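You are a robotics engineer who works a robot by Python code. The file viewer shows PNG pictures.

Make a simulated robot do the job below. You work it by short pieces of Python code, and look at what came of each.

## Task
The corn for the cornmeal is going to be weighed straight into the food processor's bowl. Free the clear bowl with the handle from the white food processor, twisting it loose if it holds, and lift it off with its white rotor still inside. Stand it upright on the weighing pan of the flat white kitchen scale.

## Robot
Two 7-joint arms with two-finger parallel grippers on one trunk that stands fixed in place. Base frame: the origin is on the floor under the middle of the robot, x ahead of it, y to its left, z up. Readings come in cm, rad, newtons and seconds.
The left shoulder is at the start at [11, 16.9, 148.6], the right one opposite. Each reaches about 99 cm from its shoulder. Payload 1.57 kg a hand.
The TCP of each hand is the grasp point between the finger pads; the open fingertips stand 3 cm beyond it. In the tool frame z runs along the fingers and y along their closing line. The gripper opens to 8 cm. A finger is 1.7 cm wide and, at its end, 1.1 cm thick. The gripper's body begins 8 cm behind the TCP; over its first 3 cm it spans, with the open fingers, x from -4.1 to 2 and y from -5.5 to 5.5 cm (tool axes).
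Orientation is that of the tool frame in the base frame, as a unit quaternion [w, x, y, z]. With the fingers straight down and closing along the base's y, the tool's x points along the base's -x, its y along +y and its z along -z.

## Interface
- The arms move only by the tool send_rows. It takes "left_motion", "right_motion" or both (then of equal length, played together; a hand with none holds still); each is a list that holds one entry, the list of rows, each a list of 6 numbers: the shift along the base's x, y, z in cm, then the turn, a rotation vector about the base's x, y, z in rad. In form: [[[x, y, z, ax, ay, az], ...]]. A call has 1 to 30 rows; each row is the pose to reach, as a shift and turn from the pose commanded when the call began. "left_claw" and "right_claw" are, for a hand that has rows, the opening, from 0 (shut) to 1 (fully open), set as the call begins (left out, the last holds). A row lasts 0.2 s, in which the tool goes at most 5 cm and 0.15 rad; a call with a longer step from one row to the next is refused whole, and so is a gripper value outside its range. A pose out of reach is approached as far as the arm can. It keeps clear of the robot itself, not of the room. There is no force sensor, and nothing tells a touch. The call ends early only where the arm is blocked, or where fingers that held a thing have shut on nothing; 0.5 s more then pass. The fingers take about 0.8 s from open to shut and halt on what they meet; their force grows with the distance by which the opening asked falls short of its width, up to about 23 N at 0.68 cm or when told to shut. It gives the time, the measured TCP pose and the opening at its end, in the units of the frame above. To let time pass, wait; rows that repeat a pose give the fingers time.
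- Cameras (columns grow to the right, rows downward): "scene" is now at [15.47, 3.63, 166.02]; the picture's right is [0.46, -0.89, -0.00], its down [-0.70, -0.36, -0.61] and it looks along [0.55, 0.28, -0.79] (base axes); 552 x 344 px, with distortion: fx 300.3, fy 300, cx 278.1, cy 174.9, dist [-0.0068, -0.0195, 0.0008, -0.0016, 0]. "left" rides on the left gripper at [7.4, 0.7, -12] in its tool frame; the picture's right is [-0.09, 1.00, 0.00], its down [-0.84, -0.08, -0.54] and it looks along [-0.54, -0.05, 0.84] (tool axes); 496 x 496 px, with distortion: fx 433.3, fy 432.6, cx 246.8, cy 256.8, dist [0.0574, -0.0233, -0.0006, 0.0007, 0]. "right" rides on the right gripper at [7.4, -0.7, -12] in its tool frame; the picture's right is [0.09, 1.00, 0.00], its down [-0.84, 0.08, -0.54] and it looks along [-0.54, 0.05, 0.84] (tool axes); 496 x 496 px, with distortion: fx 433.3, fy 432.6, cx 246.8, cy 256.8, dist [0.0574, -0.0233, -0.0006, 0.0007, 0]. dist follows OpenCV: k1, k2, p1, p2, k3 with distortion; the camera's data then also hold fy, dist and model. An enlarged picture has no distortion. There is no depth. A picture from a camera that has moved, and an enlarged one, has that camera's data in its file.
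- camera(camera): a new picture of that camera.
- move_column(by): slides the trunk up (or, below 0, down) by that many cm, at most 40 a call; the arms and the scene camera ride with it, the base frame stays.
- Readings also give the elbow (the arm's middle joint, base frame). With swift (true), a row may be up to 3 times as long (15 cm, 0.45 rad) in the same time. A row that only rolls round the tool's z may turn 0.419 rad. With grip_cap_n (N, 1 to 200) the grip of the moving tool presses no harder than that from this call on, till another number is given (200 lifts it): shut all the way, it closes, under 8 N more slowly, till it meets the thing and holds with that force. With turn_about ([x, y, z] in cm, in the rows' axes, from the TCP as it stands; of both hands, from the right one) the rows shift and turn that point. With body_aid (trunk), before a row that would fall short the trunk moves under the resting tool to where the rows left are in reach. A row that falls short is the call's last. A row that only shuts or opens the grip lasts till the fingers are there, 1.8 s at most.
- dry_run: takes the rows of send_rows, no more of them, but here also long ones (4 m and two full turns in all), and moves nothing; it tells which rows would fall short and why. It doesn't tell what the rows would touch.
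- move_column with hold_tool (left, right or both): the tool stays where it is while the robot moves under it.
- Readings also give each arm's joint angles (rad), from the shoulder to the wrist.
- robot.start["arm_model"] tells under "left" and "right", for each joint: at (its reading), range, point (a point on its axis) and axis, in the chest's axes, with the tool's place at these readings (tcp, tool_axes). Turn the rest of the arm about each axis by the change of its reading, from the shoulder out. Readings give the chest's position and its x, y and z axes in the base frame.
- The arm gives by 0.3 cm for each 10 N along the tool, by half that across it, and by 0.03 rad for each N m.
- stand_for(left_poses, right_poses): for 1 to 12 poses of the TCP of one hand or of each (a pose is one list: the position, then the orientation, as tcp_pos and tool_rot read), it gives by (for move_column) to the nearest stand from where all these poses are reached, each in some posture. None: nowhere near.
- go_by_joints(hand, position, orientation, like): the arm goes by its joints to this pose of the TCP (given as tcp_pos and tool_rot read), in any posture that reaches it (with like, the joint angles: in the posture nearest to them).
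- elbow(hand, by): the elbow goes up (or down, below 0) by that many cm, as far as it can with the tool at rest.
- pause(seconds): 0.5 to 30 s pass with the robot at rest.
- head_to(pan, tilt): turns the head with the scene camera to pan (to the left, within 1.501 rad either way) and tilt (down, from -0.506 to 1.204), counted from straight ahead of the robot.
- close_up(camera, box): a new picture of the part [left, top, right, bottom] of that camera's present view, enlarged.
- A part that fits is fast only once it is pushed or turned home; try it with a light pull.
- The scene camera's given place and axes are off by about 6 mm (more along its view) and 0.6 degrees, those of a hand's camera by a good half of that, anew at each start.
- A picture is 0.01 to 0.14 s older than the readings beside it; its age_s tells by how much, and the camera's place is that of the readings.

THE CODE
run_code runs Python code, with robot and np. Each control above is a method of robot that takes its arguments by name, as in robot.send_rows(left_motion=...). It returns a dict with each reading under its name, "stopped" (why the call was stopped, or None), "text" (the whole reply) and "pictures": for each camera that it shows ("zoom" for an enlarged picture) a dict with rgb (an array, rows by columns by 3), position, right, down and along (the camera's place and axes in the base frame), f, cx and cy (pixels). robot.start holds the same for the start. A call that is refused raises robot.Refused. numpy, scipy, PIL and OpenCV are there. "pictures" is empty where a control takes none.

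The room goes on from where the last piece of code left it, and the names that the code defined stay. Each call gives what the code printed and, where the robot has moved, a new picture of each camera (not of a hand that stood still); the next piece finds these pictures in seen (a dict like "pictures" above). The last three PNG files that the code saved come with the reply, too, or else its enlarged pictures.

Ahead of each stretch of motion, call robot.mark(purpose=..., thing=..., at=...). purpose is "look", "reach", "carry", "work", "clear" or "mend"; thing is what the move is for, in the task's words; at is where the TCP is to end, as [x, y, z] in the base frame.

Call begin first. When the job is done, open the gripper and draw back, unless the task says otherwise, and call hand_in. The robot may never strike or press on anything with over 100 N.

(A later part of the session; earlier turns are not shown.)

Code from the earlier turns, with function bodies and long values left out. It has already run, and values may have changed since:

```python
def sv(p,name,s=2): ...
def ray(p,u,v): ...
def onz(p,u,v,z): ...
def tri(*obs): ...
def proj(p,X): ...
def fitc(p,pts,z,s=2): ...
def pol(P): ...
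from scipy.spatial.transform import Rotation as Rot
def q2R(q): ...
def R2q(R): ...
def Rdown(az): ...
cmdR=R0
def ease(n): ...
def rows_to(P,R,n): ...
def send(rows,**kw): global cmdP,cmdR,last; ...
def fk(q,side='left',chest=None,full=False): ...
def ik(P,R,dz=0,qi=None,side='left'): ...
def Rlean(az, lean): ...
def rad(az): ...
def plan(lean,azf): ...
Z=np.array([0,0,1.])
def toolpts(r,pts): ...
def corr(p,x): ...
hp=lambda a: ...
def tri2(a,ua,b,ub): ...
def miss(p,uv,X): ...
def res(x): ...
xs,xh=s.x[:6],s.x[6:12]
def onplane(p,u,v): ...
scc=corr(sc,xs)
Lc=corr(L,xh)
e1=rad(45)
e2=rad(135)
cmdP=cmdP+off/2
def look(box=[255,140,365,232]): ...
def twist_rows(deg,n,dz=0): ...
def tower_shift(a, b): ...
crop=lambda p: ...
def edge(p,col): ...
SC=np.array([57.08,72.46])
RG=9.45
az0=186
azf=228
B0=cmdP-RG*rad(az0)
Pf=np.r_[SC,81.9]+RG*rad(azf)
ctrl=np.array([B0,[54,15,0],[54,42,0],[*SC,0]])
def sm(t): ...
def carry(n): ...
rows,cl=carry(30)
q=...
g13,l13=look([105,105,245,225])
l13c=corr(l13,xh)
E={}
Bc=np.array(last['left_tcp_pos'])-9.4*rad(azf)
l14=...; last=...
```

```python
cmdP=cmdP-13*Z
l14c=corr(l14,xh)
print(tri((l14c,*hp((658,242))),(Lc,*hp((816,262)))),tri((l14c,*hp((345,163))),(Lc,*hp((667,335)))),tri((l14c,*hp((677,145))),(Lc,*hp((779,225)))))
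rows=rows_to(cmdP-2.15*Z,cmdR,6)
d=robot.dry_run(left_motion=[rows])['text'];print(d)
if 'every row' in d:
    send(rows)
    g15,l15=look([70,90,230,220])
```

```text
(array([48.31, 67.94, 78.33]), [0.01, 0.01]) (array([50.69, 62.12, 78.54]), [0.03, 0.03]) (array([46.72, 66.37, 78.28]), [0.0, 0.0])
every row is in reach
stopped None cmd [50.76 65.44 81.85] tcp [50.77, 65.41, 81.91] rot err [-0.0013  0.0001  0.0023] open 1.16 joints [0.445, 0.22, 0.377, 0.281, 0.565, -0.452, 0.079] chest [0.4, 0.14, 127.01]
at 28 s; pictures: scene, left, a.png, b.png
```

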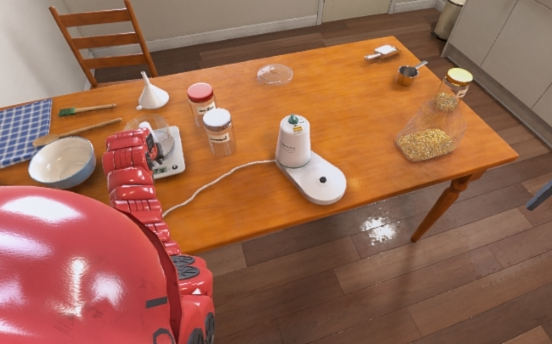

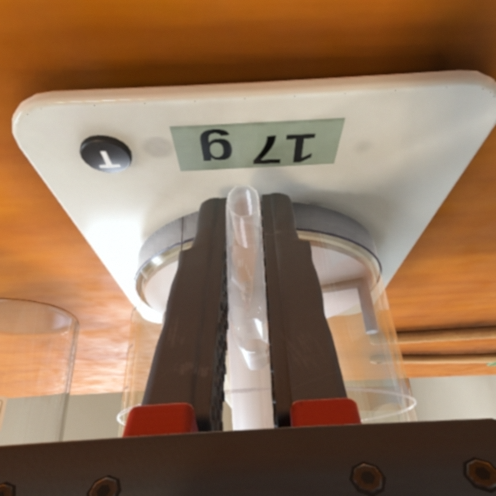

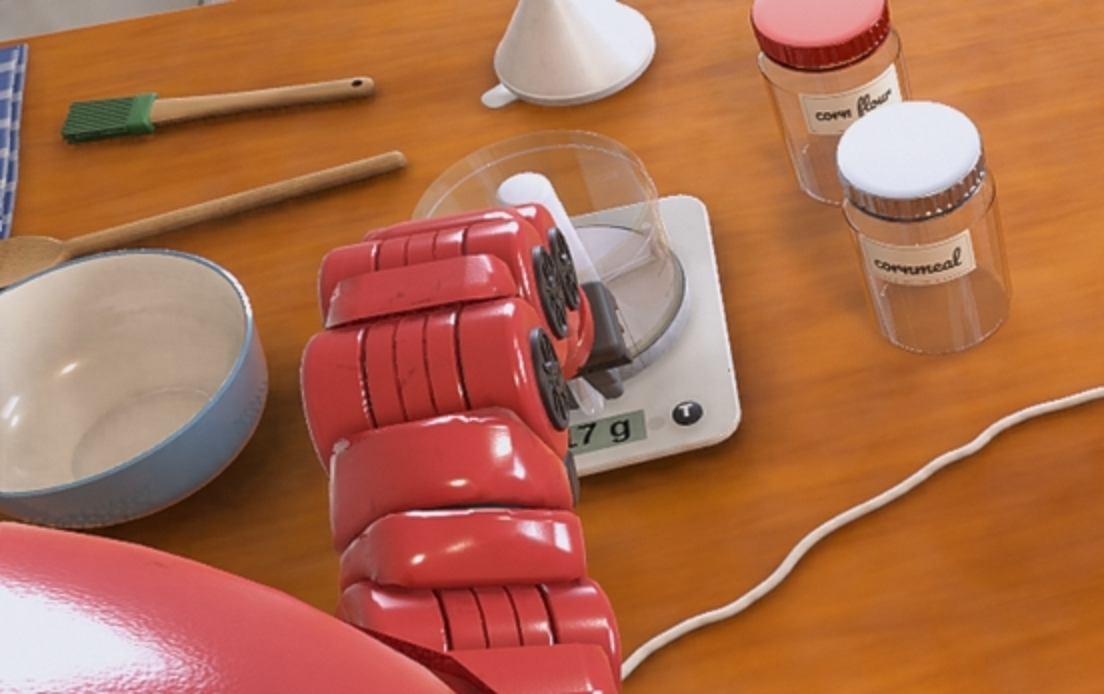

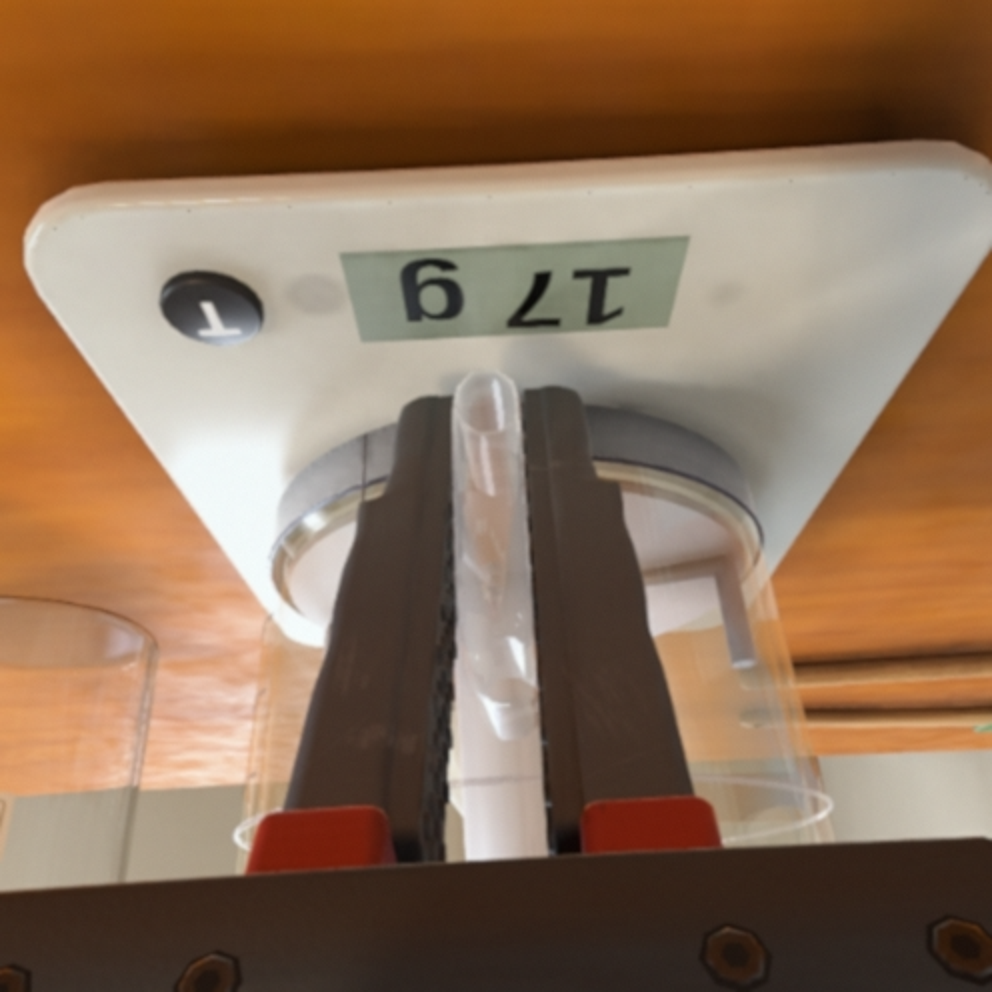

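```python
Pb=cmdP-15*cmdR.as_matrix()[:,2]+1.5*rad(azf)
rows=[[0,0,-0.04,0,0,0]]*3+rows_to(Pb,cmdR,9)
d=robot.dry_run(left_motion=[rows])['text'];print(d)
if 'every row' in d:
    robot.mark(purpose='clear',thing='clear bowl on the kitchen scale',at=[float(x) for x in Pb])
    send([[0,0,0,0,0,0]],left_claw=0.6)
    send(rows_to(Pb,cmdR,9),left_claw=1.0)
    g16,l16=look([70,90,230,220])
    p=robot.close_up(camera='scene',box=[250,105,370,210])['pictures']['zoom'];sv(p,'c.png',2)
```

```text
every row is in reach
stopped None cmd [50.76 65.44 81.85] tcp [50.77, 65.41, 81.88] rot err [-0.0021  0.0019  0.0025] open 4.86 joints [0.443, 0.22, 0.377, 0.279, 0.564, -0.45, 0.077] chest [0.38, 0.1, 127.02]
stopped None cmd [44.73 58.75 94.84] tcp [44.76, 58.82, 94.77] rot err [-0.0003  0.0027  0.003 ] open 8.01 joints [0.731, 0.19, 0.487, 0.504, 0.984, -0.627, 0.463] chest [0.35, 0.09, 127.02]
at 31 s; pictures: scene, left, a.png, b.png, c.png
```

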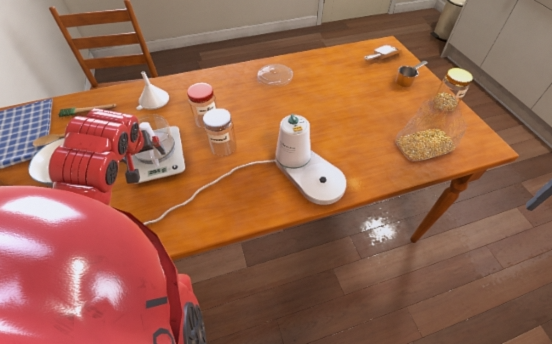

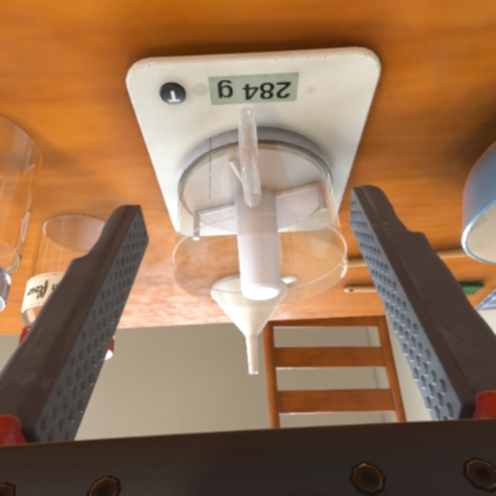

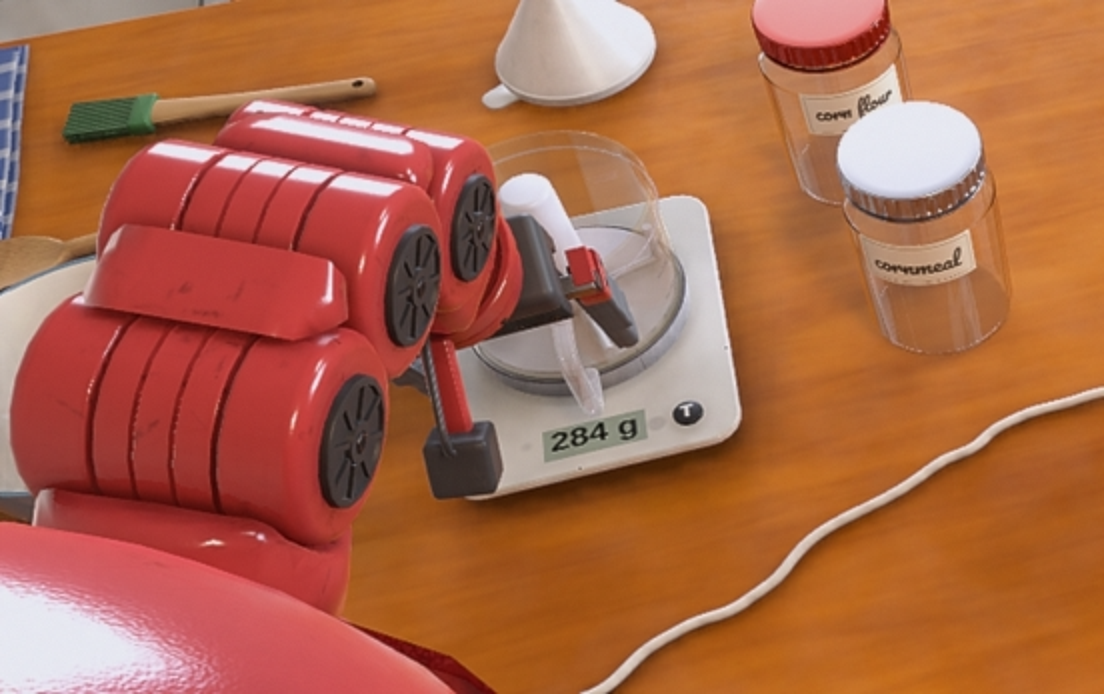

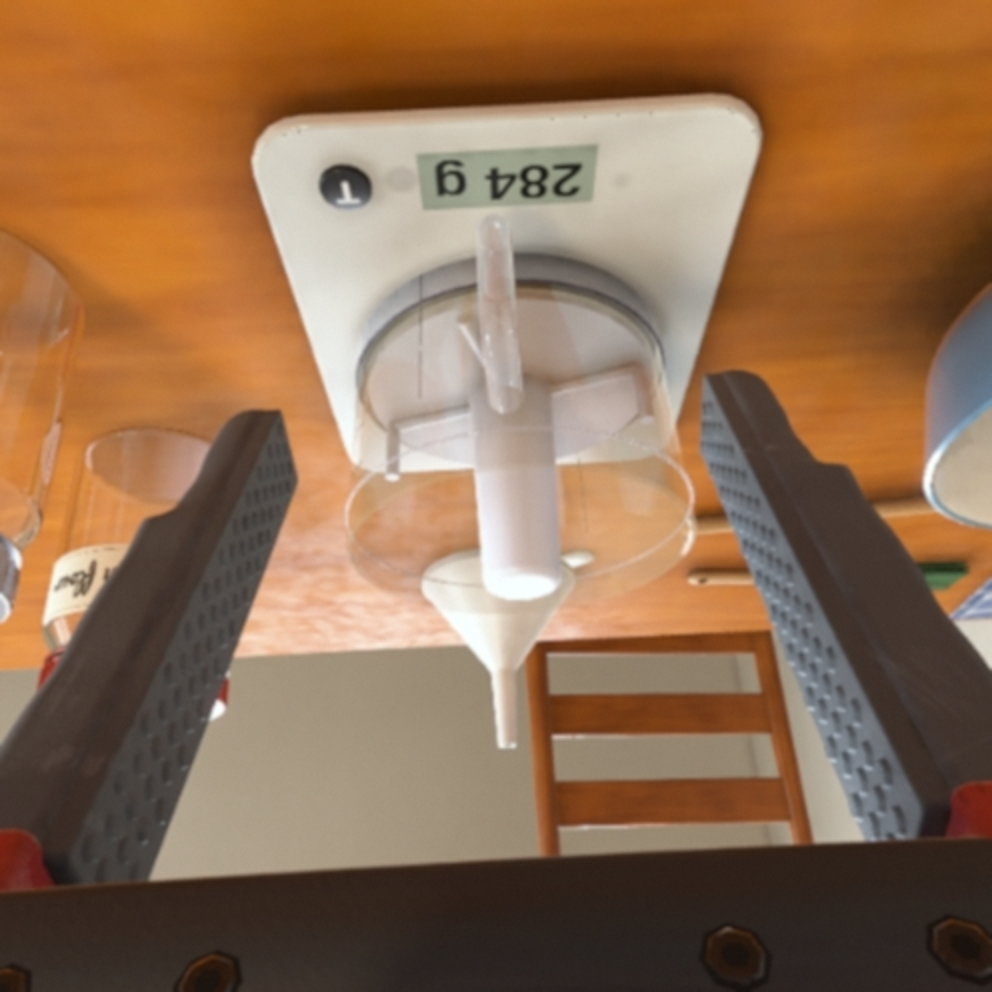

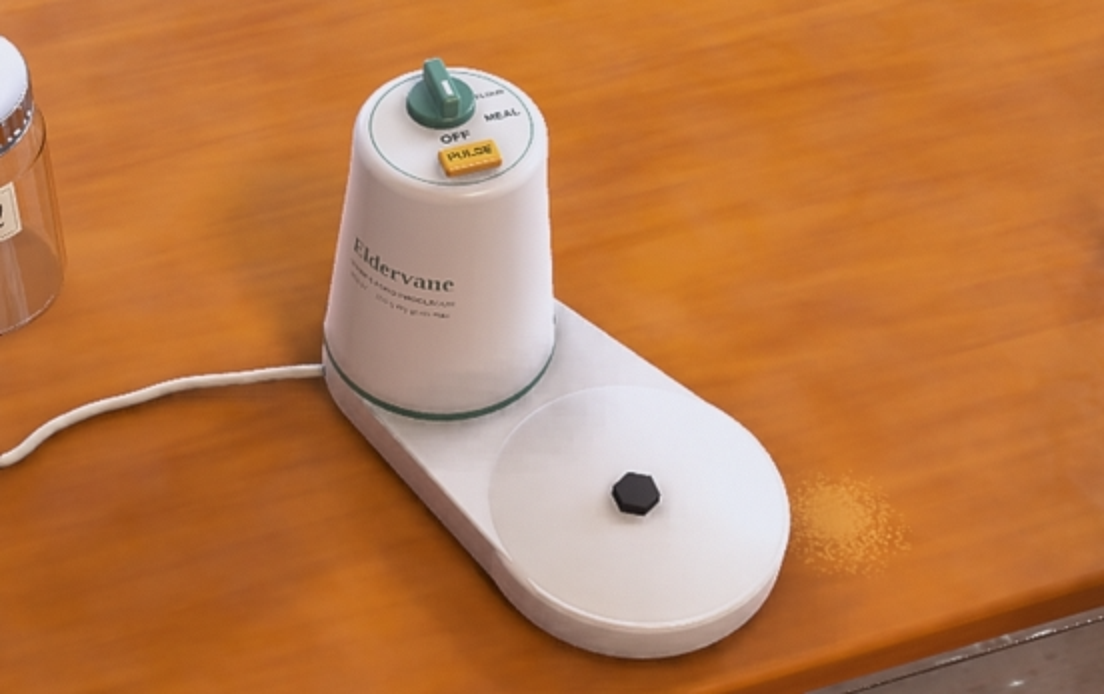

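Request:
hand_in()

```text
Handed in.
```

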